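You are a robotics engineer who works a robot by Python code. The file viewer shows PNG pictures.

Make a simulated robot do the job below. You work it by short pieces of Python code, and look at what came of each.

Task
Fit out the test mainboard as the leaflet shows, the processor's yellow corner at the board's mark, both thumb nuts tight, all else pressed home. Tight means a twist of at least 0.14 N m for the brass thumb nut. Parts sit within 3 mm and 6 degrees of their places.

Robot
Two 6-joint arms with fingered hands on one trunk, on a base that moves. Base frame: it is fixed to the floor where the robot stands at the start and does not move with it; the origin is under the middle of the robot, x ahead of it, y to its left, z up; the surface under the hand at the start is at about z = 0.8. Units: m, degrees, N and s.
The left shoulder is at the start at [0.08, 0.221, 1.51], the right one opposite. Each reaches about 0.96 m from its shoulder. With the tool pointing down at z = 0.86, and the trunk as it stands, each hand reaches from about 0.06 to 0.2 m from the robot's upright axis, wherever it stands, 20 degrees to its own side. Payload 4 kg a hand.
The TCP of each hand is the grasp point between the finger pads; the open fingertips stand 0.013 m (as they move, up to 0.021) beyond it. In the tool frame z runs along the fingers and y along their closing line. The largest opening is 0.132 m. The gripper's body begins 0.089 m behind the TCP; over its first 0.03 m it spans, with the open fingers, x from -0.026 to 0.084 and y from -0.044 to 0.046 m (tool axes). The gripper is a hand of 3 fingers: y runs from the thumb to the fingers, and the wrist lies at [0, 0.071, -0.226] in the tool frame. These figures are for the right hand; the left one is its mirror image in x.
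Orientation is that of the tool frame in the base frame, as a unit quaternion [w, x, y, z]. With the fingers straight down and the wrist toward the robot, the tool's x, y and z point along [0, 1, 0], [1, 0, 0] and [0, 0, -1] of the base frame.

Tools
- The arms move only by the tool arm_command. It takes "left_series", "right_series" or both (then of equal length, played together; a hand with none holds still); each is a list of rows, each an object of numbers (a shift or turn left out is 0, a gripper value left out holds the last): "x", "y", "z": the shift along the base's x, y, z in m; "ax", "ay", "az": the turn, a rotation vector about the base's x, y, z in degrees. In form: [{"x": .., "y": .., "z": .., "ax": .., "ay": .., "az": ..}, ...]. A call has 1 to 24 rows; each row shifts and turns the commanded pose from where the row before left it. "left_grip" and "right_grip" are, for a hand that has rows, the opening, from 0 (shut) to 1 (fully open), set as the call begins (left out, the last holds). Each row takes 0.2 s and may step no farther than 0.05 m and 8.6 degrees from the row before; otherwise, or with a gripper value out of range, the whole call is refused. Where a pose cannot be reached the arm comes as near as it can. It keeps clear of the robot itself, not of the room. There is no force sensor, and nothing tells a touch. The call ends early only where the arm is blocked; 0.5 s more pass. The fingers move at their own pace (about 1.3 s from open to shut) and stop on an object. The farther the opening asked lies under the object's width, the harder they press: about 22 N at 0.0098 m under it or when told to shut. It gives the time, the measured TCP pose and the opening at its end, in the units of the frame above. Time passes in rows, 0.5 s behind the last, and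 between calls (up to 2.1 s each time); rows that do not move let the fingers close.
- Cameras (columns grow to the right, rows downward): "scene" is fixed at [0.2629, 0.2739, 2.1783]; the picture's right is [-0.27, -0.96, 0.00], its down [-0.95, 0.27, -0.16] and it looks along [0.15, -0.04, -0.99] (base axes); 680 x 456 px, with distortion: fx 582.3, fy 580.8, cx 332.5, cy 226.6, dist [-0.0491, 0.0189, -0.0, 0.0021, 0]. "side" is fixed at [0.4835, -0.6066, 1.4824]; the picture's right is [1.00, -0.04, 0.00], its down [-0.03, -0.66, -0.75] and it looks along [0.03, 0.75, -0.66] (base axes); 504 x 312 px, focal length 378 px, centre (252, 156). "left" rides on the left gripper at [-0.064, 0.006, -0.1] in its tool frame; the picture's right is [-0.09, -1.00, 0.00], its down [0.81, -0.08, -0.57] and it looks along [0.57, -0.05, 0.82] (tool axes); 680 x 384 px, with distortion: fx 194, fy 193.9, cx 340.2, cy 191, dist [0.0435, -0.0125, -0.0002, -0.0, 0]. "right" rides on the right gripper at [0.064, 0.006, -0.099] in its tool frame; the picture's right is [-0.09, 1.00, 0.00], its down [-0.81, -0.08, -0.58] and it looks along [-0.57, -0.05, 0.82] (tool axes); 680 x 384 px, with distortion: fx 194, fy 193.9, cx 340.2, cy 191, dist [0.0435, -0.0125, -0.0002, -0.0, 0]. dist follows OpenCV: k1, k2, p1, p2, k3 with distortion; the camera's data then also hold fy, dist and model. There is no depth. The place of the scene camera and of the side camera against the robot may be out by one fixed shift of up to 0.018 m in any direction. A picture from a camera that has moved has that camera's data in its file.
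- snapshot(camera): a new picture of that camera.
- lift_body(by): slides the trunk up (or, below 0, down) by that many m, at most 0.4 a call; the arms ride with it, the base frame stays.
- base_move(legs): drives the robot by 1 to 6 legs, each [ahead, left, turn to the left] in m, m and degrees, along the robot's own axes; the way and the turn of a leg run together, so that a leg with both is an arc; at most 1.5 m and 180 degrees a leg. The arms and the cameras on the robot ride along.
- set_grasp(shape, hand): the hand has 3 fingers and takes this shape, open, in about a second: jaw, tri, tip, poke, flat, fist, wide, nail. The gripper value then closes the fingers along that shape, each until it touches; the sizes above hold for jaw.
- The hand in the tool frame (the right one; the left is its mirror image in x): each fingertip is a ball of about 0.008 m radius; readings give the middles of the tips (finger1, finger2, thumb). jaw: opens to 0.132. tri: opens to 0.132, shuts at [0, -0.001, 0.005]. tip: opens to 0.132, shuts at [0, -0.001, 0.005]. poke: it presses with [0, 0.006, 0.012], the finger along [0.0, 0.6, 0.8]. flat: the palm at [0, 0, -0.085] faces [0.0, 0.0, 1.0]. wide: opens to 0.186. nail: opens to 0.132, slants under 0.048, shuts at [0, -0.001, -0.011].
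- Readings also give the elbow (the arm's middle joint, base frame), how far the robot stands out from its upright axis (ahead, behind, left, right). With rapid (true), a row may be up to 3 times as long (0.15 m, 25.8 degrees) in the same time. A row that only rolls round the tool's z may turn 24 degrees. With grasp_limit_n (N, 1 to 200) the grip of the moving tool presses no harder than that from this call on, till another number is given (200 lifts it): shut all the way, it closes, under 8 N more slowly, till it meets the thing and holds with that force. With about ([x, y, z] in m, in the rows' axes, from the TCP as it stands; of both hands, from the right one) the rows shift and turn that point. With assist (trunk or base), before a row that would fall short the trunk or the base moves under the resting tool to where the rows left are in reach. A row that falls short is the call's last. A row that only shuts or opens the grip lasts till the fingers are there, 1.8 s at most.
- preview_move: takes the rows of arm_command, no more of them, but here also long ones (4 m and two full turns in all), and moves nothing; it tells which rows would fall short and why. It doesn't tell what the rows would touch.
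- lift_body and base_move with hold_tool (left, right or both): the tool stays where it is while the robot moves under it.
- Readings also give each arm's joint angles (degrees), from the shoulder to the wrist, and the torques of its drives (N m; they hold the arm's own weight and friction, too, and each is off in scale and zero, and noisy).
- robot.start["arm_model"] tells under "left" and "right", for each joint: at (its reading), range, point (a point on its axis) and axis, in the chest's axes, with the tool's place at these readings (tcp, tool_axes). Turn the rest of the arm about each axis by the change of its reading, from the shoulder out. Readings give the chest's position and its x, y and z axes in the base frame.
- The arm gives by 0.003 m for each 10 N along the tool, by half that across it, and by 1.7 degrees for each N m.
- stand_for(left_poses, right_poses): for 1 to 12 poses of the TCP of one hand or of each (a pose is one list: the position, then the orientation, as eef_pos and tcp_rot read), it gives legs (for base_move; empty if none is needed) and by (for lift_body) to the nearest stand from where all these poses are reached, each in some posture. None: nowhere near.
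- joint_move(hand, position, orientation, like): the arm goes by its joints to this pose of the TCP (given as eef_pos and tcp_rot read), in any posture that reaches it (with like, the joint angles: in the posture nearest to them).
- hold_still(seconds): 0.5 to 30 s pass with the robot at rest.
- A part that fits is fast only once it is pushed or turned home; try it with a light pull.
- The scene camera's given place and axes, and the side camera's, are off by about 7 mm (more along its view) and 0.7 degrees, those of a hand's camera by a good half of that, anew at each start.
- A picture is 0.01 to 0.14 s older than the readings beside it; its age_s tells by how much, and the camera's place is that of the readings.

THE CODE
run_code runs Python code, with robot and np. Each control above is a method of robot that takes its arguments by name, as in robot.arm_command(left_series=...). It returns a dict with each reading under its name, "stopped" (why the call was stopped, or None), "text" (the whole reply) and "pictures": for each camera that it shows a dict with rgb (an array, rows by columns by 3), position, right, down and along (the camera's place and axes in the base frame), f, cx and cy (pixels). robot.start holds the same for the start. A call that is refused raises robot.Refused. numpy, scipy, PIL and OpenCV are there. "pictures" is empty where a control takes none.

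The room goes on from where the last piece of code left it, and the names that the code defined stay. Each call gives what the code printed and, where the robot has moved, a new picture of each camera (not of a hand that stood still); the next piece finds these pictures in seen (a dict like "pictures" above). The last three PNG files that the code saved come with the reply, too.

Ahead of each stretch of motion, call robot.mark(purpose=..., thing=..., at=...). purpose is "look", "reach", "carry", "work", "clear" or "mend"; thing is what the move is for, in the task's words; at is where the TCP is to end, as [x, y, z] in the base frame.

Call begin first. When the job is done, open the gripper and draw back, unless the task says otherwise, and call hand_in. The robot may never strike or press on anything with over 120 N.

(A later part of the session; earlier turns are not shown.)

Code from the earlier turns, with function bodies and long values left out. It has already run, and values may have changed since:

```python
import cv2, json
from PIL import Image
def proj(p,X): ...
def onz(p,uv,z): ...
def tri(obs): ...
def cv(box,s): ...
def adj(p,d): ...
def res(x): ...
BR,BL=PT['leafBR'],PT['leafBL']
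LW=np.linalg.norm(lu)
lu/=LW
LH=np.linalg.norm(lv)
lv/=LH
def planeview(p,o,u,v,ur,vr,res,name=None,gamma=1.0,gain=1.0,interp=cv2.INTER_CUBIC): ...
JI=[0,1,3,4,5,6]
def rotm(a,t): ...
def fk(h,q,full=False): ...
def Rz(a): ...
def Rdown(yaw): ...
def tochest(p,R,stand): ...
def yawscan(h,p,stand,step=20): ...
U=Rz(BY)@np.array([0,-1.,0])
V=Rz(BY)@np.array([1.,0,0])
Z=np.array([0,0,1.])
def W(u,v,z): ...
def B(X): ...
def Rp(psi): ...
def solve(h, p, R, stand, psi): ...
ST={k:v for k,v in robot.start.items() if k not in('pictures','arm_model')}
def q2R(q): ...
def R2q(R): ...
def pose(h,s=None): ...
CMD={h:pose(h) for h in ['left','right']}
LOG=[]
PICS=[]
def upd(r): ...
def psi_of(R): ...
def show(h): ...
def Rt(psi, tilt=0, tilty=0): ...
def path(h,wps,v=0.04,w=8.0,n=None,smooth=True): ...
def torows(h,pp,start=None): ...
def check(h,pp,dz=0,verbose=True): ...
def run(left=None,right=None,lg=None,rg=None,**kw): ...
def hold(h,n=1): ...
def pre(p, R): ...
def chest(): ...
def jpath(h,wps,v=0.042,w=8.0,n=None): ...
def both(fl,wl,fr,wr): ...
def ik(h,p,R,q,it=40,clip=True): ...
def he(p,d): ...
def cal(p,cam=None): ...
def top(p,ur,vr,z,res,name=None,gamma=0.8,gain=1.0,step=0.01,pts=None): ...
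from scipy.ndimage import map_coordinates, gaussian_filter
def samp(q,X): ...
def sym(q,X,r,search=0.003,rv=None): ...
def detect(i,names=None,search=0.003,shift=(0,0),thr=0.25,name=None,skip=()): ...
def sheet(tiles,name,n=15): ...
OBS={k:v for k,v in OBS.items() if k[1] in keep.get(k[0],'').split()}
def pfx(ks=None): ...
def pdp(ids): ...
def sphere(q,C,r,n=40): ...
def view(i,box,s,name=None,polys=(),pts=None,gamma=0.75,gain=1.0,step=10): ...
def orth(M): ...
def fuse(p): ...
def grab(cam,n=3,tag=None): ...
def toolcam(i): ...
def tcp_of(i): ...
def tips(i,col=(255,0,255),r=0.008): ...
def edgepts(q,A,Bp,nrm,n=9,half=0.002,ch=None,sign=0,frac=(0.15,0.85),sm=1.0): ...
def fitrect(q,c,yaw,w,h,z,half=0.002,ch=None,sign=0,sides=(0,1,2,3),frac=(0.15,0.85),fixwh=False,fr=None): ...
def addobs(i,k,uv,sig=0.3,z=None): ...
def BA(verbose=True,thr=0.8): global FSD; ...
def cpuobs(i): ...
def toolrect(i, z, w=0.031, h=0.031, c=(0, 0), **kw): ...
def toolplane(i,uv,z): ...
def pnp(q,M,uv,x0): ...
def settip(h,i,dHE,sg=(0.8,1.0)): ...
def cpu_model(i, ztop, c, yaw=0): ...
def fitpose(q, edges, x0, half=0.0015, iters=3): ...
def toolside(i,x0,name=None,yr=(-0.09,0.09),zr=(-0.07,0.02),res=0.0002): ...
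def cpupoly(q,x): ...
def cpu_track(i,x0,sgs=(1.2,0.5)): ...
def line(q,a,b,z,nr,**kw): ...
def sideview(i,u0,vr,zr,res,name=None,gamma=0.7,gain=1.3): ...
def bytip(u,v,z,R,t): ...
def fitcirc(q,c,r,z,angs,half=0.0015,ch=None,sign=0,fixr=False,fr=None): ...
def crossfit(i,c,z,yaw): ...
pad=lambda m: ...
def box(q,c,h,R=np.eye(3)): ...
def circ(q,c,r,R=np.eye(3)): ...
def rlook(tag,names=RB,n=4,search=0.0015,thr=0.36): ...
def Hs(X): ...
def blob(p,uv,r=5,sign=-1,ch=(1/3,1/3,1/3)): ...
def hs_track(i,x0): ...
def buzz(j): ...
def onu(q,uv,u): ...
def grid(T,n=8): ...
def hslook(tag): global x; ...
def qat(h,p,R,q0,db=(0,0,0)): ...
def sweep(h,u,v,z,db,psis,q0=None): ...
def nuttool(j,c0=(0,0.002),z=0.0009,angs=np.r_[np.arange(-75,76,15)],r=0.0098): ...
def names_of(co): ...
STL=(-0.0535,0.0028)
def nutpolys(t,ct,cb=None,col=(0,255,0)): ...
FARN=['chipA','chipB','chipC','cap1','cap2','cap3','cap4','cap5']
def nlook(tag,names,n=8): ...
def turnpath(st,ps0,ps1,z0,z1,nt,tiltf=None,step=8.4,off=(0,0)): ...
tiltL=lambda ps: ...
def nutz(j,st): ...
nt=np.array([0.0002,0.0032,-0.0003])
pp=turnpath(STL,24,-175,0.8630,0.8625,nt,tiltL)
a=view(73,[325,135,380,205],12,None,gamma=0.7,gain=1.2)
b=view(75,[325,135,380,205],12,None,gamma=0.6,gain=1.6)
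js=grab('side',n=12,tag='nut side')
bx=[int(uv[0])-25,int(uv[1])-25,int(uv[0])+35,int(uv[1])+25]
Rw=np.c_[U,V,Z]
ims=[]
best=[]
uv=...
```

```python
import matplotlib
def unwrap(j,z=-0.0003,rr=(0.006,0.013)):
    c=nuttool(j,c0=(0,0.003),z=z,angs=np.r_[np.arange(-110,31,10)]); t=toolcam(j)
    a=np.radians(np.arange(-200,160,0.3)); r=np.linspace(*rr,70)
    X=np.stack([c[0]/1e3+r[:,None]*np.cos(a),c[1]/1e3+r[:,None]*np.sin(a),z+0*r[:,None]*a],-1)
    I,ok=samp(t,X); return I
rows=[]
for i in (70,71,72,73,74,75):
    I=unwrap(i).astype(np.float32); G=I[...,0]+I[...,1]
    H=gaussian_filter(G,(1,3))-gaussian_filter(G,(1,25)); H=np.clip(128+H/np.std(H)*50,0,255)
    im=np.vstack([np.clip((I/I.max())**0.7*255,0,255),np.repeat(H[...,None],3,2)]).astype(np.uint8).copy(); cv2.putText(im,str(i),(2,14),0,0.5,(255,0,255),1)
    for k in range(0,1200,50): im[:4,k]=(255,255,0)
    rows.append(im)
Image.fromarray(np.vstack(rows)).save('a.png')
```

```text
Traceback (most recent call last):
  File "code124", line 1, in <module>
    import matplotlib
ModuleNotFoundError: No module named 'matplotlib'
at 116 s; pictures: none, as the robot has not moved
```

```python
def unwrap(j,z=-0.0003,rr=(0.006,0.013)):
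    c=nuttool(j,c0=(0,0.003),z=z,angs=np.r_[np.arange(-110,31,10)]); t=toolcam(j)
    a=np.radians(np.arange(-200,160,0.3)); r=np.linspace(*rr,70)
    X=np.stack([c[0]/1e3+r[:,None]*np.cos(a),c[1]/1e3+r[:,None]*np.sin(a),z+0*r[:,None]*a],-1)
    I,ok=samp(t,X); return I
rows=[]
for i in (70,71,72,73,74,75):
    I=unwrap(i).astype(np.float32); G=I[...,0]+I[...,1]
    H=gaussian_filter(G,(1,3))-gaussian_filter(G,(1,25)); H=np.clip(128+H/np.std(H)*70,0,255)
    im=np.vstack([np.clip((I/I.max())**0.7*255,0,255),np.repeat(H[...,None],3,2)]).astype(np.uint8).copy(); cv2.putText(im,str(i),(2,14),0,0.5,(255,0,255),1)
    for k in range(0,1200,50): im[:4,k]=(255,255,0)
    rows.append(im)
Image.fromarray(np.vstack(rows)).save('a.png')
im=planeview(cal(46),BL,lu,lv,(0,LW),(0,LH),0.0004,None,0.7,1.3); Image.fromarray(im).save('b.png')
```

```text
at 116 s; pictures: a.png, b.png
```

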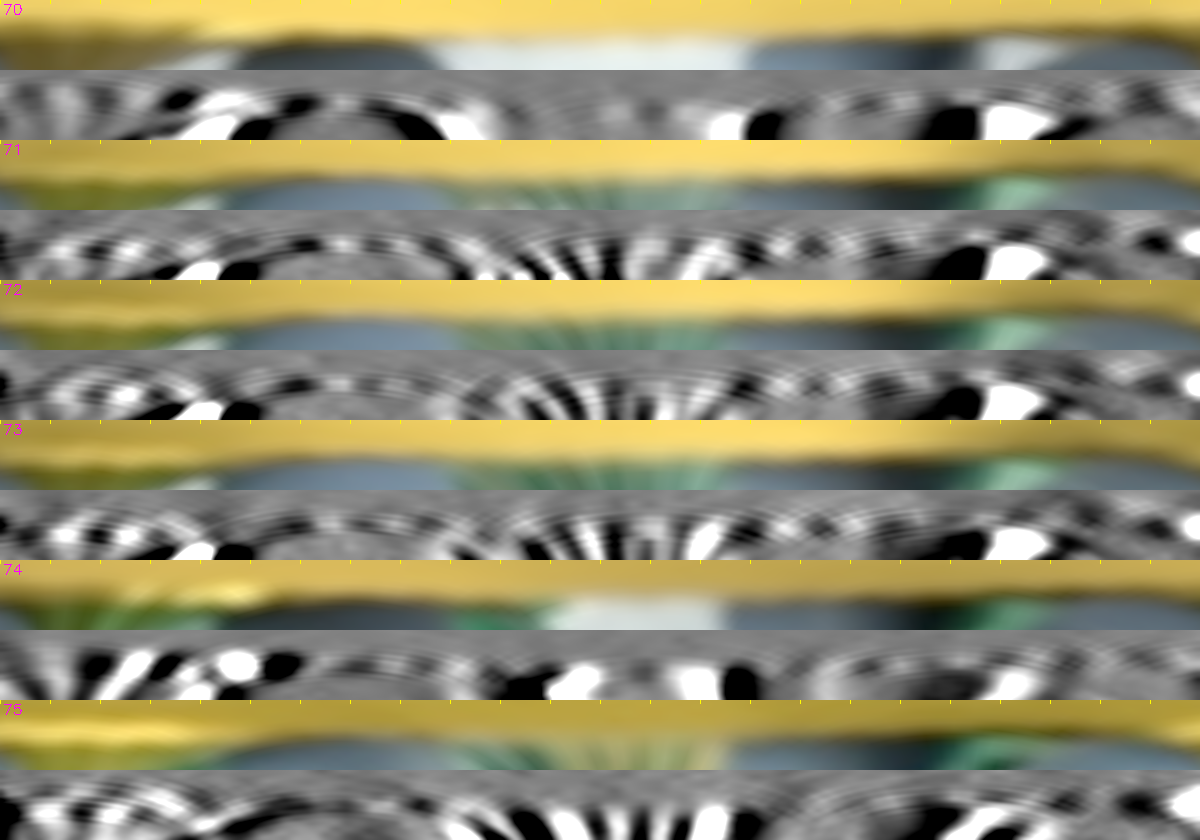

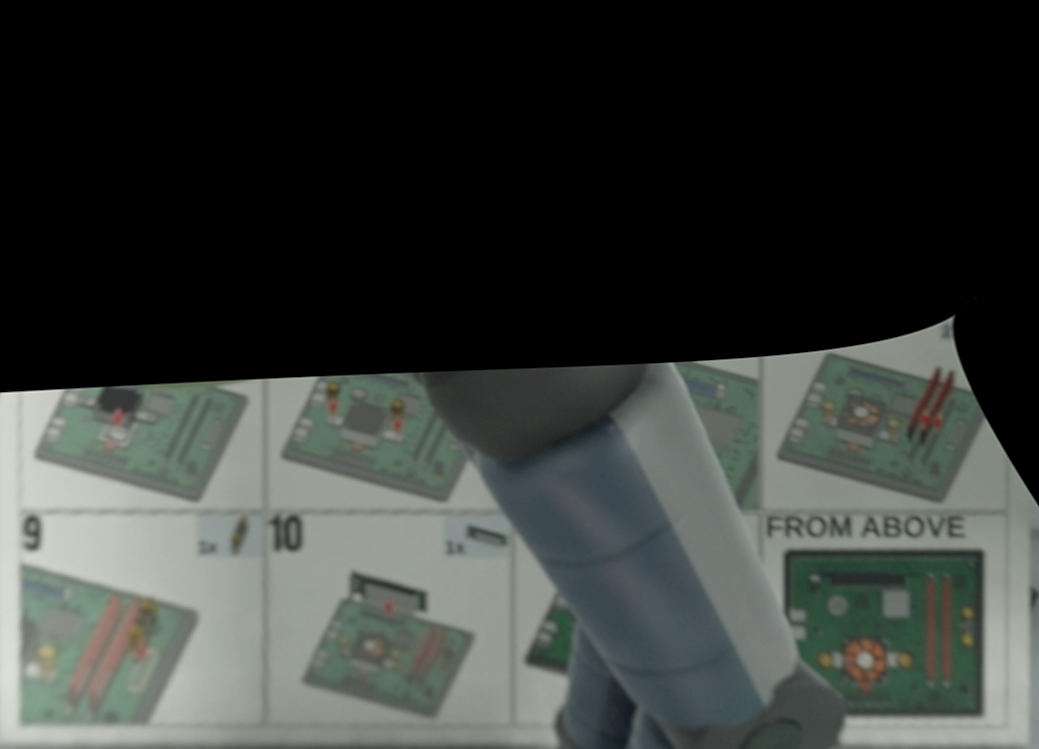

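```python
p,R=CMD['left']
run(left=[(p+Z*0.003,R),(p+Z*0.0058,R)]); show('left')
WN=['chipA','chipB','screwFL','screwNL','cap0']
j=grab('left',n=8,tag='nut2 pull'); T=detect(j,WN,search=0.002,thr=0.3); BA(False); nutz(j,STL); print('cmd',B(CMD['left'][0])*1e3)
a=view(75,[325,135,380,205],12,None,gamma=0.6,gain=1.6); b=view(j,[325,135,380,205],12,None,gamma=0.6,gain=1.6)
Image.fromarray(np.hstack([a,b])).save('a.png')
```

```text
left t 117.2 uvz [-0.0525  0.0065  0.8687] psi -175.0 zax [-0.006  -0.0021] w 0.0103 
   meas-cmd mm [1.4 0.5 0.4] rot [ 0.28  0.23 -0.  ] q [-37.7, -14.5, 0.0, 91.8, -34.4, -51.2, -121.6] tq [2.16, 7.02, -0.66, 10.52, -0.49, 0.24, 0.25] 
   tips [[-0.0119, 0.0124, 0.0056], [0.0127, 0.0132, 0.0051], [-0.0002, -0.0144, 0.0042]] chest [0.2074, -0.0069, 1.579]
77 left chipA(0.3,0.5|0.11) chipB(0.2,0.2|0.09) screwFL(0.3,0.7|0.02) screwNL(0.4,0.3|0.00) cap0(0.3,-0.1|0.02)
77 psi -175 tcp [-53.2   5.5 868. ] nut tool [-2.4  3.3] top@tool z [-55.3   2.  868.3] on axis [-53.4   2.4 865.1]
cmd [-53.9781   5.9704 868.3   ]
at 117 s; pictures: scene, left, side, a.png
```

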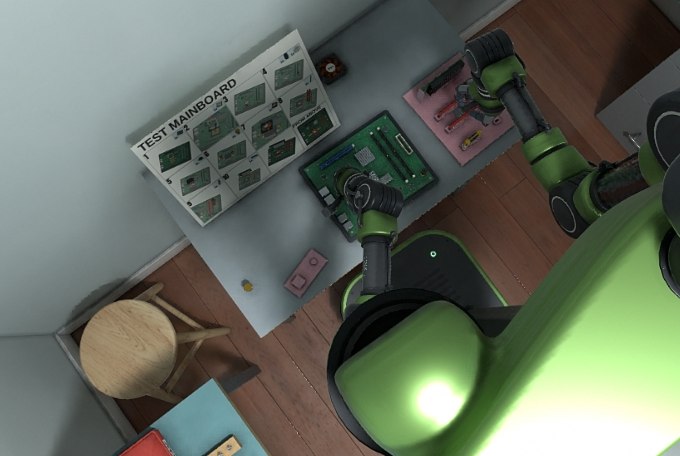

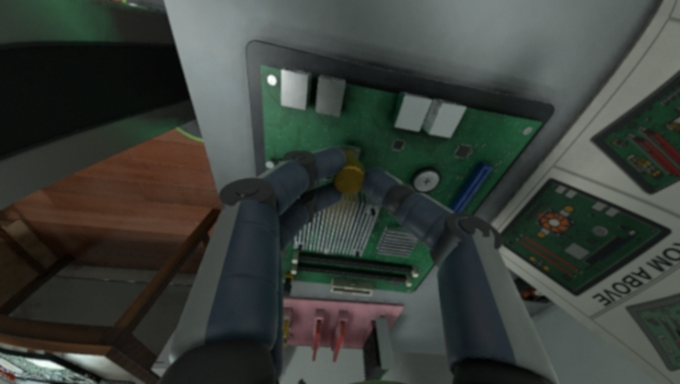

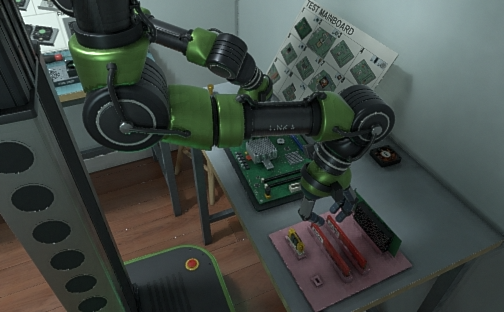

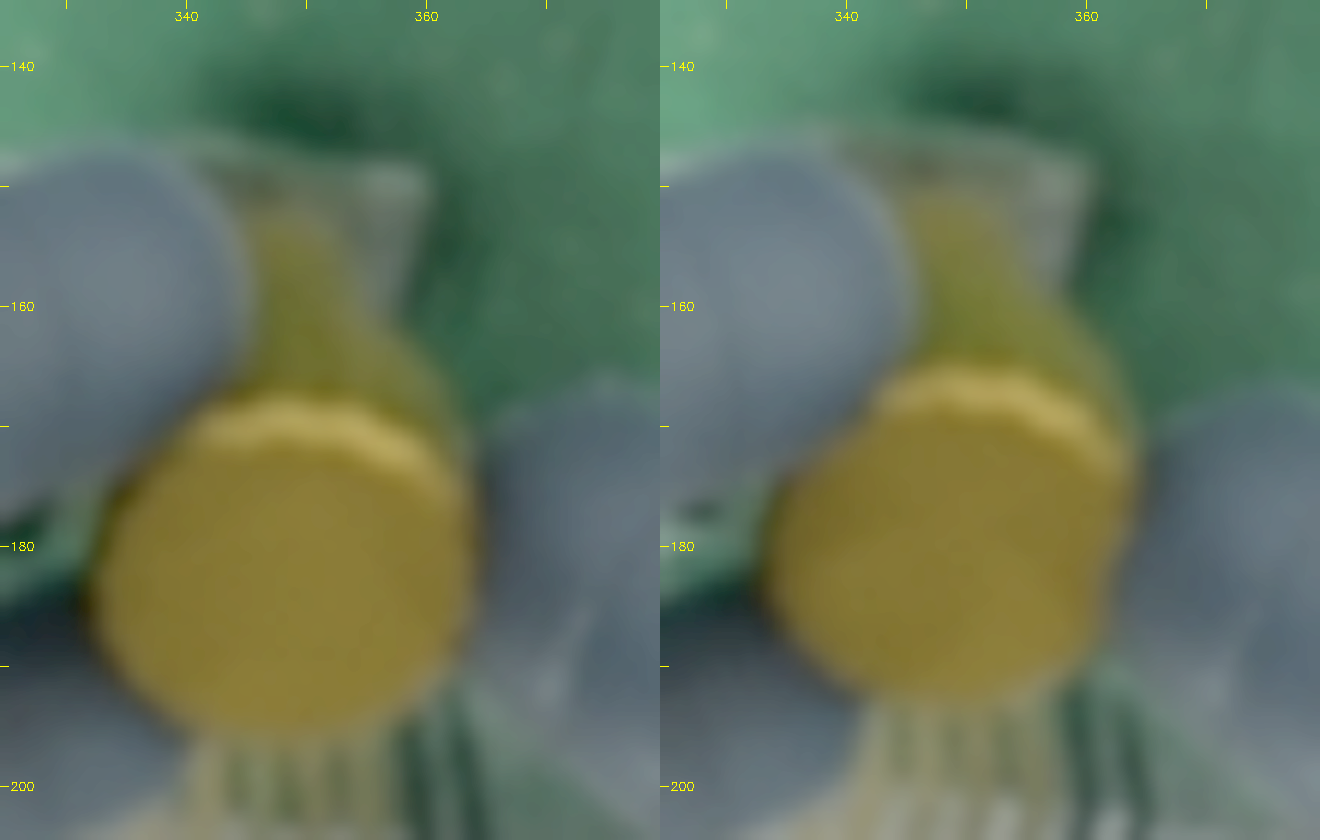

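```python
STL=(-0.0535,0.0030)
def backpath(st,ps0,ps1,z0,zup,z1,nt,tf,step=18.):
    n=int(np.ceil(abs(ps1-ps0)/step))+1; wt=np.ones(n); wt[0]=wt[-1]=0.5; s=np.cumsum(wt)/wt.sum()
    g=np.array([nt[0],nt[1],0.0045]); out=[]
    mk=lambda ps,z:(bytip(st[0],st[1],z-0.0045,Rt(ps,tf(ps)),g),Rt(ps,tf(ps)))
    out.append(mk(ps0,max(z0+0.6*(zup-z0),z0)))
    for k in range(n): out.append(mk(ps0+(ps1-ps0)*s[k],zup if k<n-1 else zup-0.002))
    out.append(mk(ps1,z1)); return out
def fwdpath(st,ps0,ps1,z0,z1,nt,tf,n=23):
    wt=np.ones(n); wt[0]=wt[-1]=0.5; s=np.r_[0,np.cumsum(wt)/wt.sum()]; g=np.array([nt[0],nt[1],0.0045])
    return [(bytip(st[0],st[1],z0+(z1-z0)*x-0.0045,Rt(ps0+(ps1-ps0)*x,tf(ps0+(ps1-ps0)*x)),g),Rt(ps0+(ps1-ps0)*x,tf(ps0+(ps1-ps0)*x))) for x in s]
tiltUp=lambda ps:float(3.6*np.exp(-((ps+29)/36.)**2))
nt=np.array([0.0001,0.0028,0])
CMD['left']=(tcp_of(77)[0]+Z*0.0003,CMD['left'][1])
pb=backpath(STL,-175,135,0.868,0.872,0.8648,nt,tiltUp)
if check('left',pb):
    run(left=pb,lg=0.145,rapid=True); show('left')
    j=grab('left',n=8,tag='nut2 regrip'); T=detect(j,FARN,search=0.002,thr=0.3); BA(False); nutz(j,STL); print('cmd',B(CMD['left'][0])*1e3)
    q=cal(j)
    a=view(j,[315,130,390,210],11,'a.png',gamma=0.6,gain=1.4,polys=[(circ(q,W(*STL,0.865),0.0098),(0,255,0)),(circ(q,W(*STL,0.835),0.0062),(0,255,0))])
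```

```text
left n 21 ok min [ -41.  -16.   77.  -41. -115. -122.] max [-17.   1.  94.  41. -40. 149.] end [-25. -16.  92.  20. -40. 149.] e 0.0000
left t 122.0 uvz [-0.0503  0.0055  0.8682] psi 135.2 zax [-0.0019 -0.0004] w 0.019 
   meas-cmd mm [1.2 0.5 3.4] rot [0.1  0.06 0.18] q [-25.2, -15.9, 0.0, 92.8, 19.2, -40.1, 149.7] tq [2.27, 5.7, -0.83, 7.63, 0.01, 0.28, 0.22] 
   tips [[-0.0124, 0.017, 0.0061], [0.0117, 0.0179, 0.0054], [-0.0001, -0.0179, 0.004]] chest [0.2076, -0.0087, 1.579]
78 left chipA(0.8,-0.4|0.10) chipB(0.9,-0.5|0.05) chipC(1.0,-0.4|0.08) cap1(1.0,-0.4|0.01) cap2(1.1,-0.7|0.00) cap3(1.0,-0.7|0.00) cap4(1.0,-0.4|0.00) cap5(1.2,-0.7|0.00)
78 psi 135 tcp [-50.8   5.8 867.2] nut tool [-1.24  4.14] top@tool z [-54.6   3.7 867.5] on axis [-53.6   2.9 865.4]
cmd [-51.5908   5.0506 864.8   ]
at 122 s; pictures: scene, left, side, a.png
```

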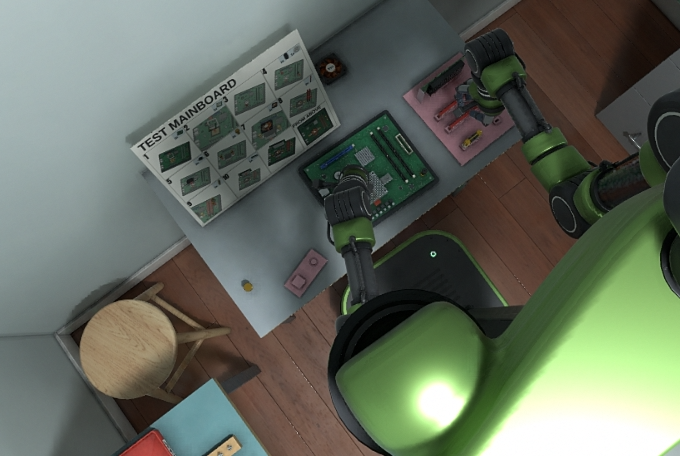

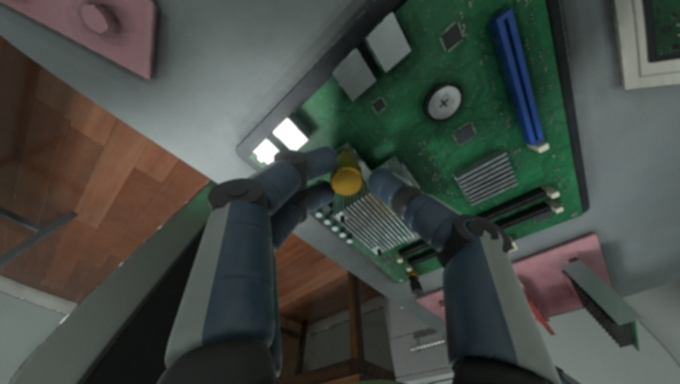

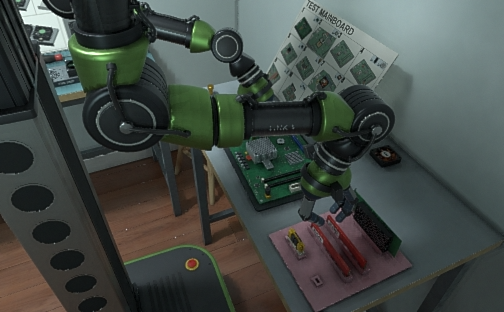

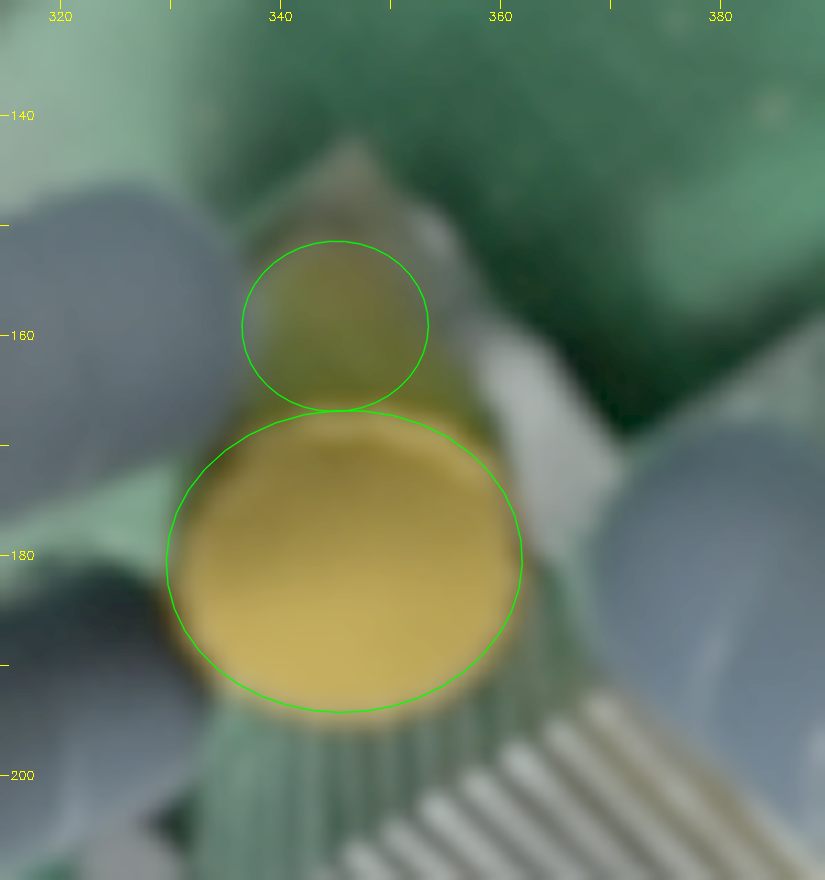

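```python
CMD['left']=tcp_of(78)
pf=fwdpath(STL,135,-175,0.8648,0.8642,nt,tiltL,n=22)
pf=[pf[0]]+pf
if check('left',pf):
    run(left=pf,lg=0,grasp_limit_n=12,rapid=True); show('left')
    j=grab('left',n=8,tag='nut2 stroke2'); T=detect(j,WN,search=0.002,thr=0.3); BA(False); nutz(j,STL); print('cmd',B(CMD['left'][0])*1e3)
    q=cal(j)
    a=view(j,[315,130,390,210],11,'a.png',gamma=0.6,gain=1.4,polys=[(circ(q,W(*STL,0.865),0.0098),(0,255,0)),(circ(q,W(*STL,0.835),0.0062),(0,255,0))])
```

```text
left n 24 ok min [ -41.  -16.   74.  -41. -115. -122.] max [-17.   3.  92.  41. -40. 148.] end [ -37.  -14.   91.  -34.  -50. -122.] e 0.0000
left t 127.4 uvz [-0.0532  0.0048  0.8644] psi -175.1 zax [-0.0052  0.0035] w 0.0113 
   meas-cmd mm [ 0.6 -0.9  0.2] rot [ 0.35 -0.09 -0.1 ] q [-37.6, -14.3, 0.0, 90.9, -35.0, -50.4, -121.1] tq [2.97, 3.8, -0.61, 7.67, -0.85, -0.35, -0.03] 
   tips [[-0.012, 0.0125, 0.0049], [0.0125, 0.0128, 0.0048], [0.0, -0.0149, 0.0028]] chest [0.2079, -0.0091, 1.579]
79 left chipA(0.6,-0.5|0.12) chipB(0.5,-0.7|0.05) screwFL(0.7,-0.2|0.02) screwNL(0.5,-0.9|0.00) cap0(0.4,-1.4|0.05)
79 psi -175 tcp [-53.9   5.6 864.2] nut tool [0.52 2.72] top@tool z [-53.2   2.9 864.5] on axis [-53.5   2.8 865. ]
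cmd [-53.8437   5.7806 864.2   ]
at 127 s; pictures: scene, left, side, a.png
```

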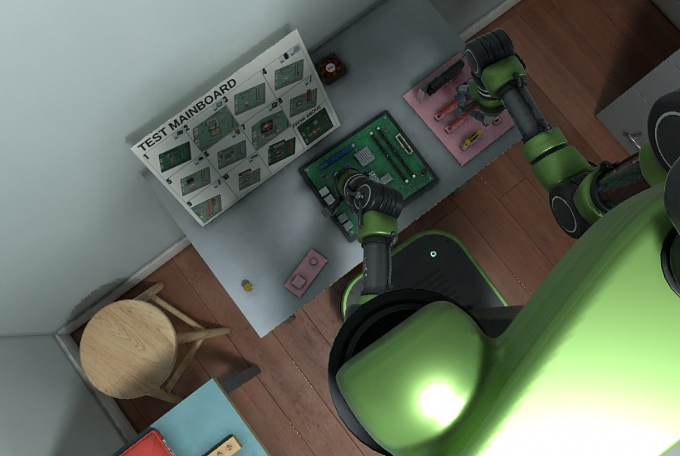

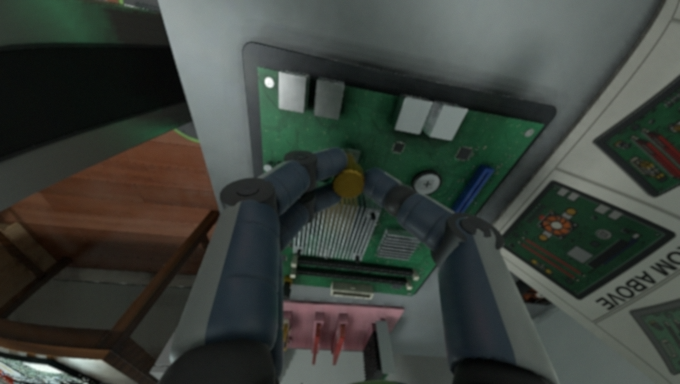

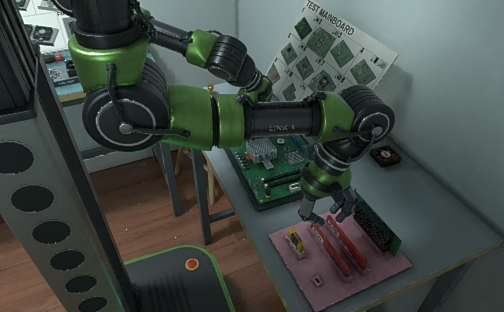

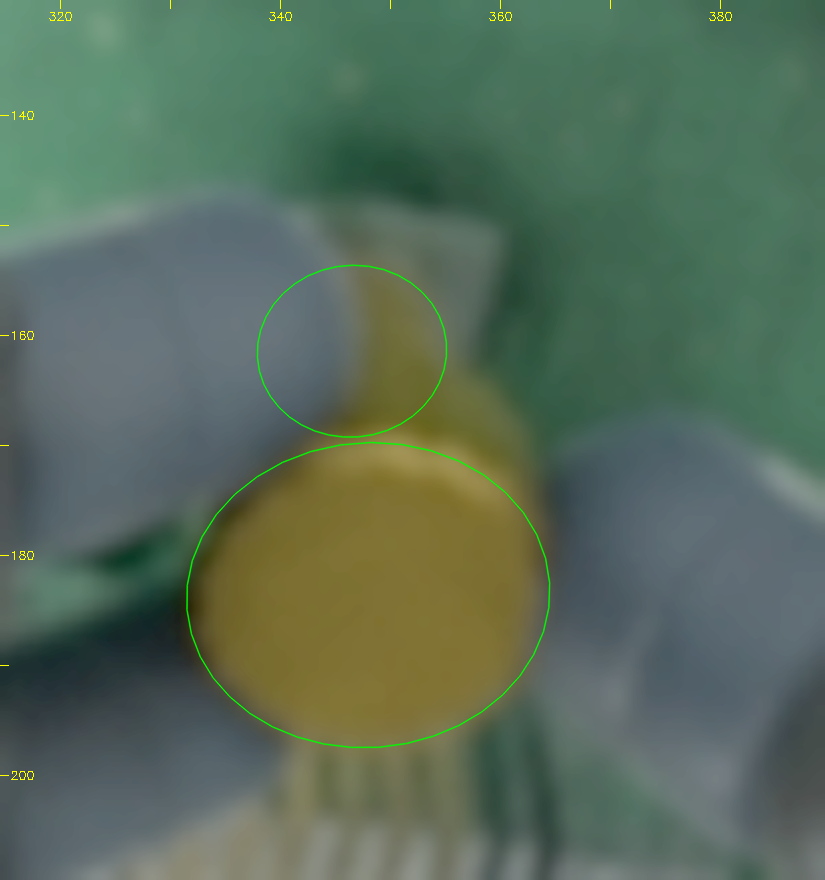

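```python
prev=None
for r in LOG:
    if 'left_joint angles' not in r: continue
    q_=r['left_joint angles']; p,R=pose('left',r)
    if prev is not None and abs(q_[-1]-prev)>0.5 or r['time']>100: print(r['time'],'dq7 %.1f'%(q_[-1]-prev),'psi %.0f'%psi_of(R),'tilt %.0f'%np.degrees(np.arccos(-R[2,2])),'tq',r['left_joint torques'])
    prev=q_[-1]
p0,R0,pts,axs=fk('left',np.array(ST['left_joint angles'])[JI],True)
print('J7 axis in tool',R0.T@axs[5],'pt',R0.T@(pts[5]-p0)); print('J6 axis',R0.T@axs[4],R0.T@(pts[4]-p0))
vals=[]
for k in range(6):
    r=robot.snapshot(camera='side'); vals.append(r.get('left_joint torques'))
print(vals)
```

```text
5.0 dq7 19.7 psi -12 tilt 21 tq [1.94, 14.25, -0.73, 7.73, -0.12, -0.29, 0.29]
7.1 dq7 -5.6 psi 17 tilt 14 tq [1.95, 8.8, -0.77, 7.07, -0.14, -0.42, 0.2]
11.9 dq7 -11.6 psi 17 tilt 14 tq [2.11, 1.85, -0.38, 6.96, -0.17, -0.33, 0.23]
14.9 dq7 -1.1 psi 18 tilt 0 tq [2.08, 6.27, -0.76, 5.93, -0.2, -0.51, 0.24]
22.9 dq7 1.8 psi 20 tilt 2 tq [2.44, 5.58, -0.3, 6.17, -0.05, -0.64, 0.29]
41.5 dq7 -45.6 psi -90 tilt 1 tq [2.09, 11.55, -0.58, 7.32, -0.44, -0.48, 0.23]
42.5 dq7 0.8 psi -90 tilt 1 tq [1.49, 12.55, -0.63, 6.05, -0.42, -0.39, 0.25]
45.9 dq7 -1.3 psi -90 tilt 1 tq [1.96, 11.54, -0.63, 7.14, -0.51, -0.53, 0.23]
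48.0 dq7 -5.0 psi -90 tilt 1 tq [2.17, 15.85, -0.47, 6.35, -0.45, -0.32, 0.29]
50.6 dq7 9.0 psi -90 tilt 0 tq [1.48, 12.71, -0.28, 6.08, -0.43, -0.39, 0.32]
51.7 dq7 1.8 psi -90 tilt 1 tq [0.14, 8.9, -0.49, 3.26, 1.3, 1.7, 0.27]
52.7 dq7 -2.1 psi -90 tilt 0 tq [2.13, 11.22, -0.42, 7.03, -0.38, -0.52, 0.24]
54.8 dq7 -12.6 psi -72 tilt 0 tq [1.69, 3.63, -0.87, 6.66, -0.58, -0.31, 0.25]
56.1 dq7 1.4 psi -72 tilt 0 tq [2.16, 5.27, -0.8, 6.66, -0.54, -0.39, 0.29]
61.0 dq7 1.1 psi -90 tilt 0 tq [1.92, 14.58, -0.25, 6.14, -0.44, -0.38, 0.29]
63.5 dq7 -1.3 psi -90 tilt 0 tq [1.91, 13.85, -0.69, 6.33, -0.56, -0.47, 0.19]
67.0 dq7 -2.7 psi -88 tilt 0 tq [2.68, 14.0, -0.25, 7.29, -0.7, -0.51, 0.19]
69.7 dq7 -19.2 psi -81 tilt 0 tq [1.82, 8.81, -0.6, 7.55, -0.72, -0.39, 0.37]
80.6 dq7 6.6 psi -81 tilt 0 tq [2.44, 10.18, -0.49, 7.17, -0.62, -0.34, 0.17]
92.0 dq7 18.1 psi -90 tilt 0 tq [2.21, 12.58, -0.82, 7.32, -0.55, -0.47, 0.3]
92.9 dq7 0.6 psi -90 tilt 0 tq [2.29, 12.83, -0.69, 7.18, -0.58, -0.45, 0.25]
94.0 dq7 1.3 psi -90 tilt 0 tq [2.65, 11.06, -0.69, 6.36, -0.31, -0.2, 0.37]
98.7 dq7 36.3 psi 25 tilt 2 tq [2.1, 4.79, -0.64, 6.96, -0.05, -0.42, 0.23]
99.9 dq7 14.4 psi 42 tilt 0 tq [1.89, 6.4, -0.76, 5.99, 0.01, -0.5, 0.29]
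101.0 dq7 0.1 psi 42 tilt 0 tq [2.24, 5.59, -0.81, 6.59, -0.11, -0.62, 0.25]
105.1 dq7 137.8 psi 133 tilt 0 tq [2.58, 4.57, -0.45, 8.74, 0.15, 0.33, 0.25]
106.9 dq7 0.8 psi 133 tilt 0 tq [1.15, 4.91, -0.73, 7.5, 0.38, 0.08, 0.45]
107.6 dq7 0.0 psi 133 tilt 0 tq [1.46, 4.23, -0.36, 5.96, 0.57, 0.08, 0.45]
110.8 dq7 -100.0 psi 24 tilt 0 tq [0.48, 9.68, -0.7, 6.24, 0.95, -0.49, -0.04]
116.3 dq7 -166.7 psi -175 tilt 0 tq [1.98, 5.63, -0.55, 7.54, 0.01, 0.35, 0.35]
117.2 dq7 -0.4 psi -175 tilt 0 tq [2.16, 7.02, -0.66, 10.52, -0.49, 0.24, 0.25]
122.0 dq7 271.3 psi 135 tilt 0 tq [2.27, 5.7, -0.83, 7.63, 0.01, 0.28, 0.22]
127.4 dq7 -270.8 psi -175 tilt 0 tq [2.97, 3.8, -0.61, 7.67, -0.85, -0.35, -0.03]
J7 axis in tool [ 0.      0.6428 -0.7661] pt [ 0.      0.0258 -0.172 ]
J6 axis [0.5164 0.6559 0.5505] [-0.      0.0707 -0.2257]
[None, None, None, None, None, None]
at 127 s; pictures: none, as the robot has not moved
```

```python
def wristrows(h,r):
    q_=np.array(r[h+'_joint angles'])[JI]; p0,R0,pts,axs=fk(h,q_,True); A=np.array(r['chest axes']); g=R0.T@(A@np.array([0,0,-1.]))
    return (R0.T@np.array(axs).T).T,(R0.T@(np.array(pts)-p0).T).T,g,np.array(r[h+'_joint torques'])[JI]
L_=[r for r in LOG if 'left_joint torques' in r]
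contact=[14.9,32.7,34.2,42.5,43.4,44.0,51.7,56.1,56.9,61.0,61.5,64.9,65.7,94.0]
free=[r for r in L_ if (r['time']<80 and r['time'] not in contact and not(14<r['time']<27)) or r['time'] in(98.7,99.9,122.0)]
Aa=[];bb=[]
for r in free:
    ax,pt,g,tq=wristrows('left',r)
    for k in (3,4,5):
        Aa.append(np.r_[np.cross(g,ax[k]),np.eye(3)[k-3]]); bb.append(tq[k])
Aa=np.array(Aa);bb=np.array(bb); GW=np.linalg.lstsq(Aa,bb,rcond=None)[0]; res_=(bb-Aa@GW).reshape(-1,3); print(len(free),GW,res_.std(0))
def twist(r):
    ax,pt,g,tq=wristrows('left',r); base=np.array([np.r_[np.cross(g,ax[k]),np.eye(3)[k-3]]@GW for k in (3,4,5)])
    Mi=np.linalg.inv(ax[3:]); M=Mi@(tq[3:]-base); rw=np.array([0,0.003,0.0045])-pt[4]; rh=rw/np.linalg.norm(rw)
    return M@rh/rh[2], np.linalg.norm(rh@Mi*res_.std(0))/rh[2], np.cross(M,rw)/(rw@rw)
for r in L_:
    if r['time']>93: t_=twist(r); print(r['time'],'Mz %.2f +- %.2f'%t_[:2],'F',np.round(t_[2],1))
print([(r['time'],r['left_joint torques'][4:]) for r in L_ if 69<r['time']<79])
```

```text
31 [ 0.0008  0.4971 -0.8136 -0.1471 -0.0997  0.2571] [0.0605 0.0715 0.0404]
94.0 Mz -0.10 +- 0.05 F [0.3 1.3 0.4]
98.7 Mz -0.03 +- 0.05 F [-0.5  0.6  0.2]
99.9 Mz -0.09 +- 0.05 F [-0.5  0.3  0.1]
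101.0 Mz 0.02 +- 0.05 F [ 0.1 -0.1 -0. ]
105.1 Mz 0.05 +- 0.06 F [ 0.4 -0.4 -0.1]
106.9 Mz -0.03 +- 0.07 F [1.8 0.1 0. ]
107.6 Mz 0.07 +- 0.07 F [ 2.7 -0.6 -0.2]
110.8 Mz 0.09 +- 0.05 F [-2.2 -2.1 -0.6]
116.3 Mz 0.10 +- 0.05 F [1.9 1.5 0.4]
117.2 Mz 0.03 +- 0.05 F [ 0.2 -0.2 -0.1]
122.0 Mz 0.06 +- 0.07 F [0.2 0.1 0. ]
127.4 Mz 0.04 +- 0.06 F [-2.6  0.2  0.1]
[(69.7, [-0.72, -0.39, 0.37]), (71.1, [-0.62, -0.23, 0.27]), (72.1, [-0.64, -0.29, 0.25]), (73.5, [-0.59, -0.25, 0.24]), (76.5, [-0.54, -0.23, 0.25]), (77.8, [-0.59, -0.28, 0.3]), (78.6, [-0.68, -0.17, 0.33])]
at 127 s; pictures: none, as the robot has not moved
```

```python
j0=grab('left',n=20,tag='knurl a')
pf=fwdpath(STL,-175,-184,0.8642,0.8642,nt,tiltL,n=2)[1:]
run(left=pf); show('left'); print(twist(ST))
j1=grab('left',n=20,tag='knurl b')
def knurl(js,name='a.png'):
    rows=[]
    for i in js:
        I=unwrap(i,rr=(0.007,0.012)).astype(np.float32); G=I[...,0]+I[...,1]
        H=gaussian_filter(G,(2,5))-gaussian_filter(G,(2,25)); H=np.clip(128+H/np.std(H[:,:250])*50,0,255)
        im=np.vstack([np.clip((I/I.max())**0.7*255,0,255),np.repeat(H[...,None],3,2)]).astype(np.uint8).copy(); cv2.putText(im,str(i),(2,14),0,0.5,(255,0,255),1)
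        for k in range(0,1200,60): im[66:74,k]=(255,0,0)
        rows.append(np.roll(im,100,1))
    Image.fromarray(np.vstack(rows)).save(name)
knurl([75,77,78,j0,j1])
Image.fromarray(np.hstack([view(i,[328,158,370,202],15,None,gamma=0.7,gain=1.6) for i in (j0,j1)])).save('b.png')
```

```text
left t 128.3 uvz [-0.054   0.0049  0.8634] psi 176.0 zax [0. 0.] w 0.012 
   meas-cmd mm [-0.6 -0.9 -0.8] rot [ 0.   -0.    0.03] q [-35.6, -15.3, 0.0, 91.7, -28.9, -44.7, -133.3] tq [2.35, 4.31, -0.67, 6.89, -0.22, -0.15, 0.21] 
   tips [[-0.012, 0.0125, 0.0049], [0.0118, 0.0119, 0.0043], [0.0, -0.0149, 0.0028]] chest [0.208, -0.0087, 1.579]
(np.float64(0.014136113502877455), np.float64(0.060023162187503254), array([-0.3503,  1.9727,  0.5804]))
at 128 s; pictures: scene, left, side, a.png, b.png
```

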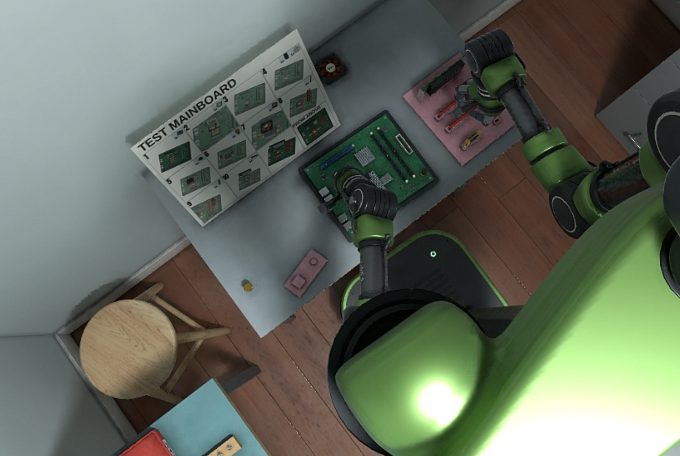

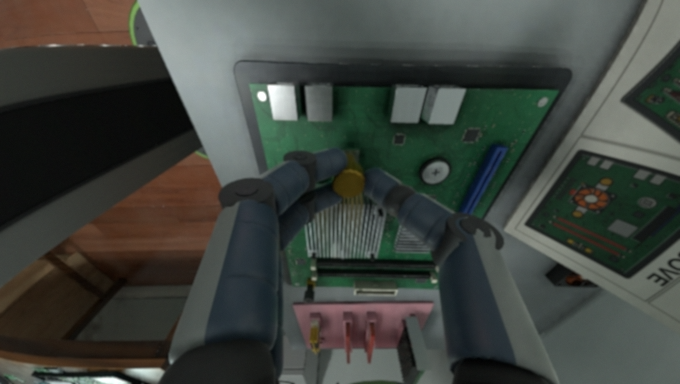

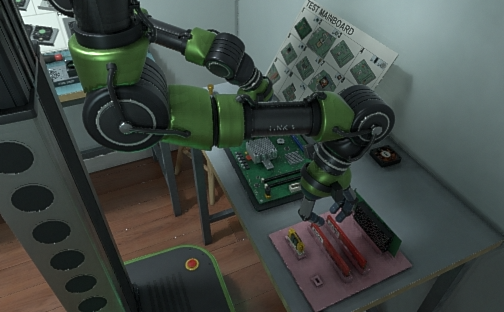

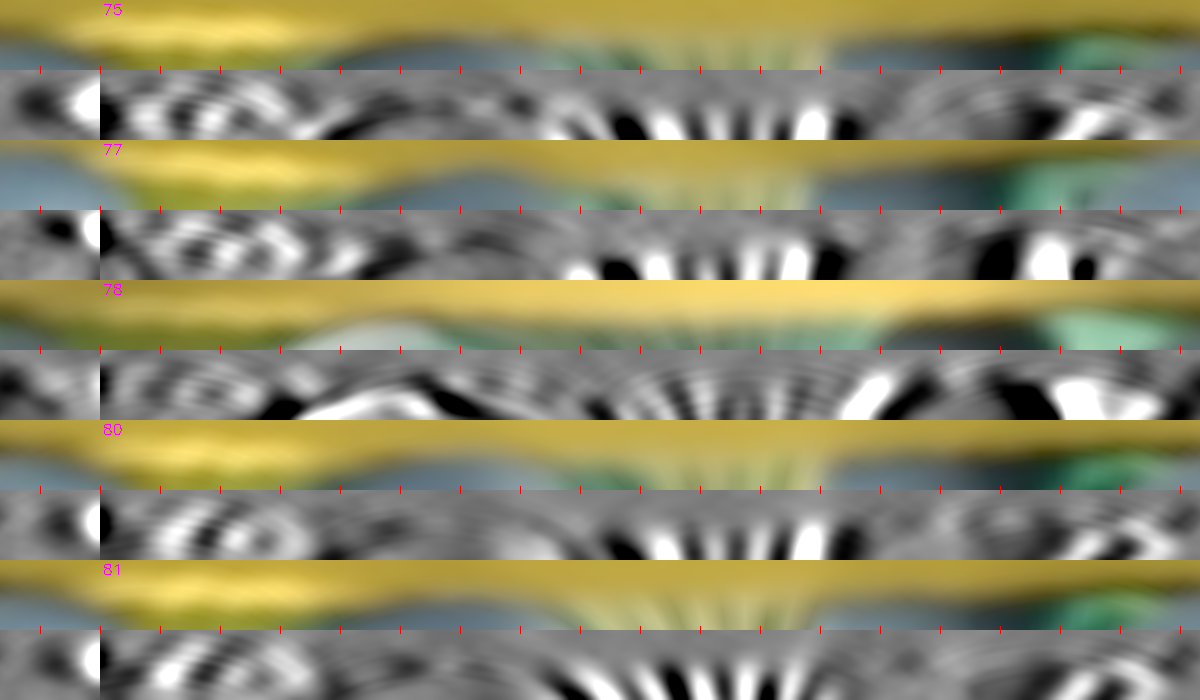

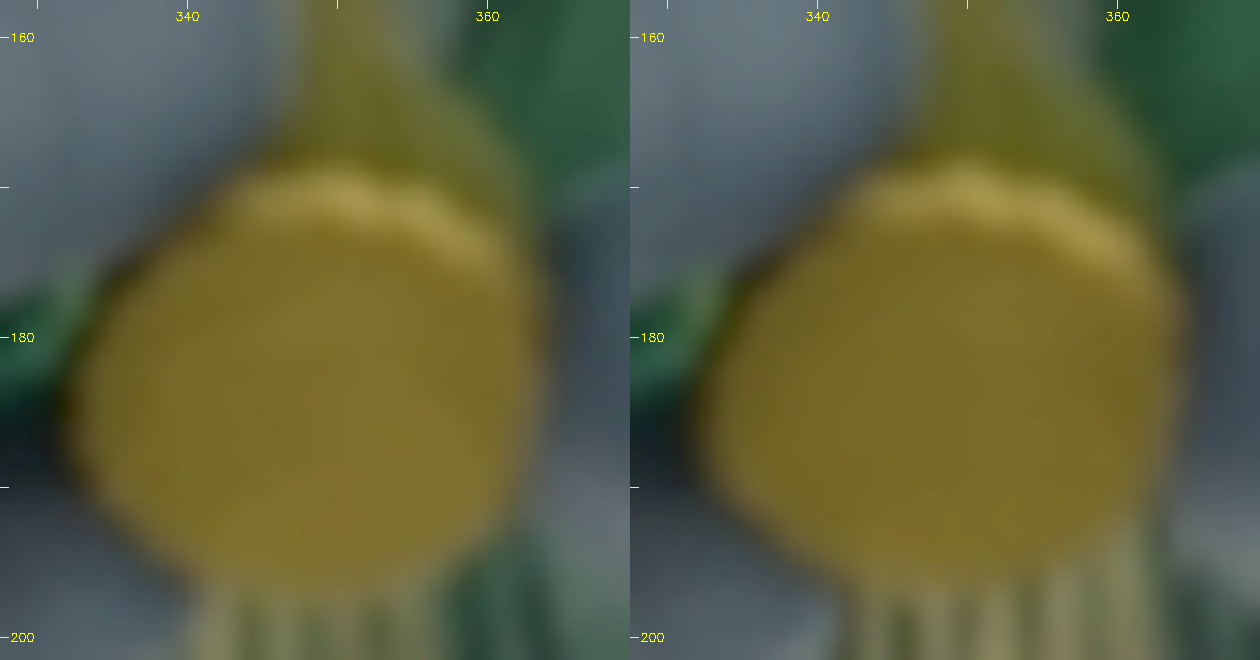

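```python
def cycle(st,zt,psA,psB,namesA,namesB,F=12,tfu=None,tf=None,depth=0.0,tag='nut'):
    ps=psi_of(CMD['left'][1]); ps=ps-360 if ps>psA+5 else ps
    z0=B(CMD['left'][0])[2]
    pb=backpath(st,ps,psA,z0,0.872,zt-depth,nt,tfu or tiltUp,step=21.)
    assert check('left',pb,verbose=False)
    r=run(left=pb,lg=0.145,rapid=True); assert not r.get('stopped')
    j=grab('left',n=10,tag=tag+' regrip'); T=detect(j,namesA,search=0.002,thr=0.3); BA(False); nutz(j,st); print('   cmd',B(CMD['left'][0])*1e3)
    CMD['left']=tcp_of(j)
    pf=fwdpath(st,psA,psB,zt-depth,zt-depth-0.0004,nt,tf or tiltL,n=22); pf=[pf[0]]+pf
    assert check('left',pf,verbose=False)
    r=run(left=pf,lg=0,grasp_limit_n=F,rapid=True); assert not r.get('stopped')
    j2=grab('left',n=12,tag=tag+' stroke'); T=detect(j2,namesB,search=0.002,thr=0.3); BA(False); nutz(j2,st); print('   cmd',B(CMD['left'][0])*1e3,'twist',twist(ST),ST['left_joint torques'],ST['time'])
    return j,j2
detect(81,WN,search=0.002,thr=0.3); BA(False); nutz(81,STL)
ja,jb=cycle(STL,0.8646,135,-190,FARN,WN)
knurl([ja,jb])
Image.fromarray(np.hstack([view(i,[320,135,380,205],10,None,gamma=0.7,gain=1.6) for i in (ja,jb)])).save('b.png')
```

```text
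81 left chipA(-0.8,-0.2|0.09) chipB(-0.9,-0.1|0.08) screwFL(-0.7,-0.2|0.01) screwNL(-0.7,0.1|0.03) cap0(1.9,-2.3|0.12)
81 psi 176 tcp [-53.4   5.6 863.5] nut tool [0.28 2.57] top@tool z [-53.3   3.1 863.8] on axis [-53.5   3.1 864. ]
82 left chipA(0.5,-0.3|0.18) chipB(0.4,-0.3|0.05) chipC(0.3,-0.4|0.13) cap1(0.2,0.0|0.00) cap2(0.3,-0.2|0.00) cap3(0.2,-0.2|0.00) cap4(-0.0,-0.1|0.00) cap5(0.3,-0.2|0.01)
82 psi 135 tcp [-51.9   4.3 864.8] nut tool [-0.28  2.01] top@tool z [-53.5   3.1 865.1] on axis [-53.5   3.1 865. ]
   cmd [-51.5908   5.0506 864.6   ]
83 left chipA(0.1,-0.4|0.22) chipB(0.3,-0.3|0.18) screwFL(0.3,-0.4|0.01) screwNL(0.5,-0.3|0.07) cap0!(2.6,1.1|0.14)
83 psi 170 tcp [-53.4   5.2 862.9] nut tool [0.69 2.24] top@tool z [-53.1   2.9 863.2] on axis [-53.5   2.9 863.9]
   cmd [-53.1123   5.7748 864.2   ] twist (np.float64(0.18022397098139809), np.float64(0.06425382446080005), array([ 0.4468, -2.8356, -0.8343])) [2.52, 8.44, -1.13, 9.91, -0.63, 0.96, 0.14] 138.6
at 139 s; pictures: scene, left, side, a.png, b.png
```

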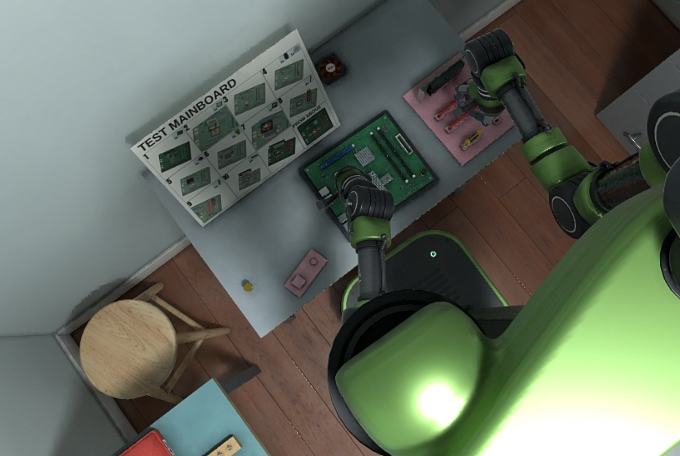

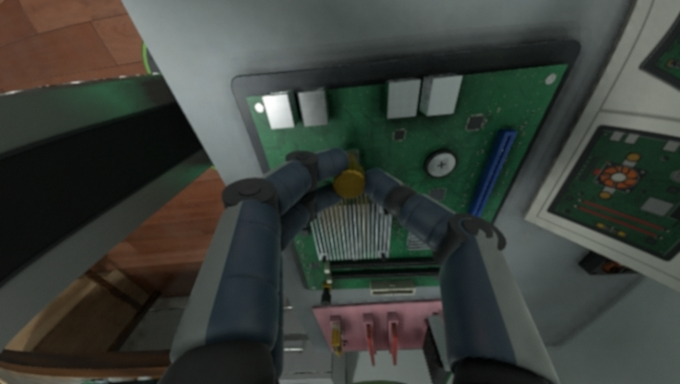

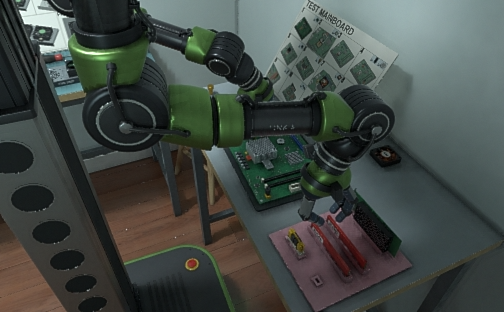

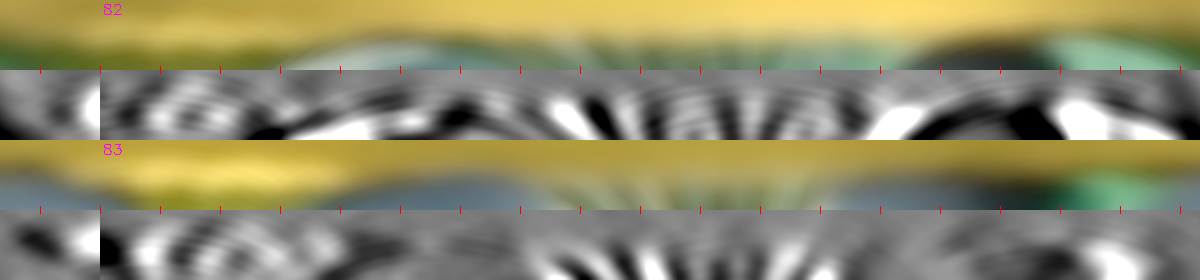

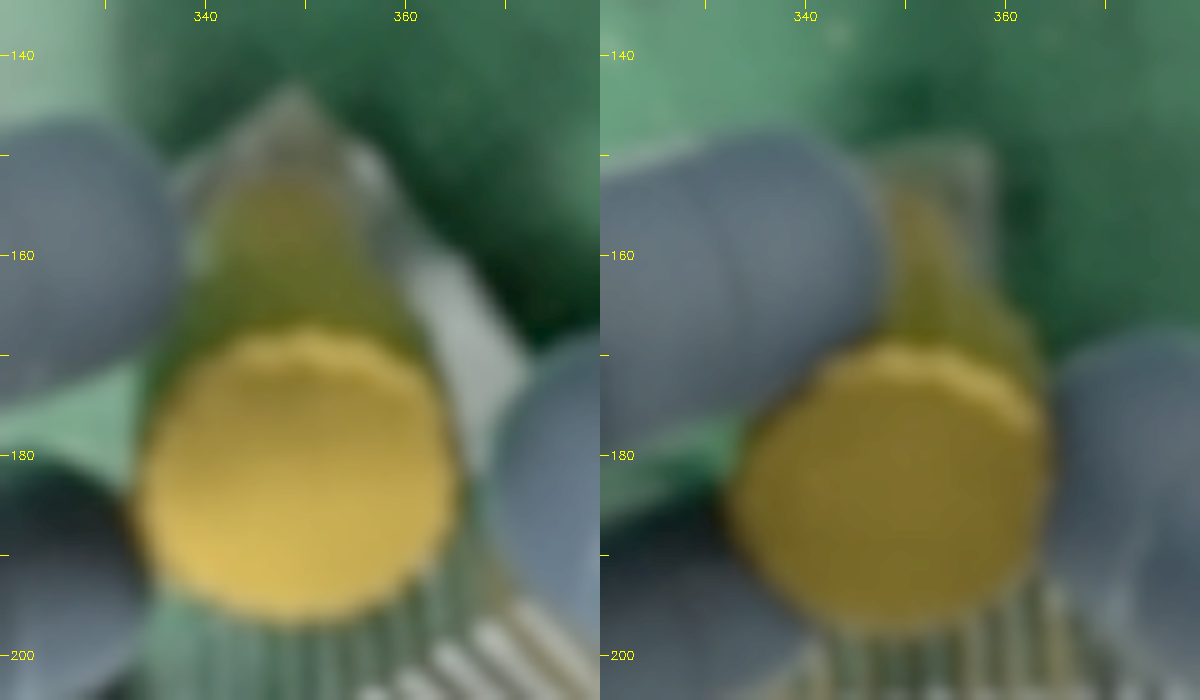

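```python
OBS.pop((81,'cap0'),None); WN=['chipA','chipB','screwFL','screwNL']
ja,jb=cycle(STL,0.8637,135,-190,FARN,WN)
knurl([ja,jb])
Image.fromarray(np.hstack([view(i,[320,135,380,205],10,None,gamma=0.7,gain=1.6) for i in (ja,jb)])).save('b.png')
show('left')
```

```text
84 left chipA(-0.8,-0.6|0.17) chipB(-0.8,-0.4|0.04) chipC(-1.1,-0.5|0.13) cap1(-0.9,0.2|0.01) cap2(-1.2,0.1|0.00) cap3(-1.2,0.0|0.00) cap4(-1.2,0.2|0.01) cap5(-1.2,-0.1|0.00)
84 psi 135 tcp [-51.    5.8 865.1] nut tool [-0.84  3.99] top@tool z [-54.4   3.6 865.4] on axis [-53.5   2.9 863.8]
   cmd [-51.5908   5.0506 863.7   ]
85 left chipA(0.8,0.8|0.15) chipB(0.9,0.8|0.19) screwFL(1.0,0.9|0.01) screwNL(0.9,0.9|0.07)
85 psi 170 tcp [-52.9   5.8 862.9] nut tool [0.03 2.84] top@tool z [-53.4   3.  863.2] on axis [-53.5   3.  863.4]
   cmd [-53.1123   5.7748 863.3   ] twist (np.float64(0.030089838035610102), np.float64(0.06423099512832192), array([1.4693, 0.3268, 0.0959])) [2.2, 4.89, -0.55, 8.32, -0.06, 0.43, 0.37] 148.5
left t 148.5 uvz [-0.0524  0.0069  0.8631] psi 169.9 zax [-0.0082  0.0022] w 0.012 
   meas-cmd mm [ 0.7  1.1 -0.2] rot [ 0.48  0.04 -0.09] q [-34.4, -15.6, 0.0, 91.8, -24.2, -41.5, -142.5] tq [2.2, 4.89, -0.55, 8.32, -0.06, 0.43, 0.37] 
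   tips [[-0.0124, 0.0135, 0.0041], [0.0115, 0.0124, 0.0049], [0.0001, -0.0143, 0.0039]] chest [0.2079, -0.0085, 1.579]
at 148 s; pictures: scene, side, a.png, b.png
```

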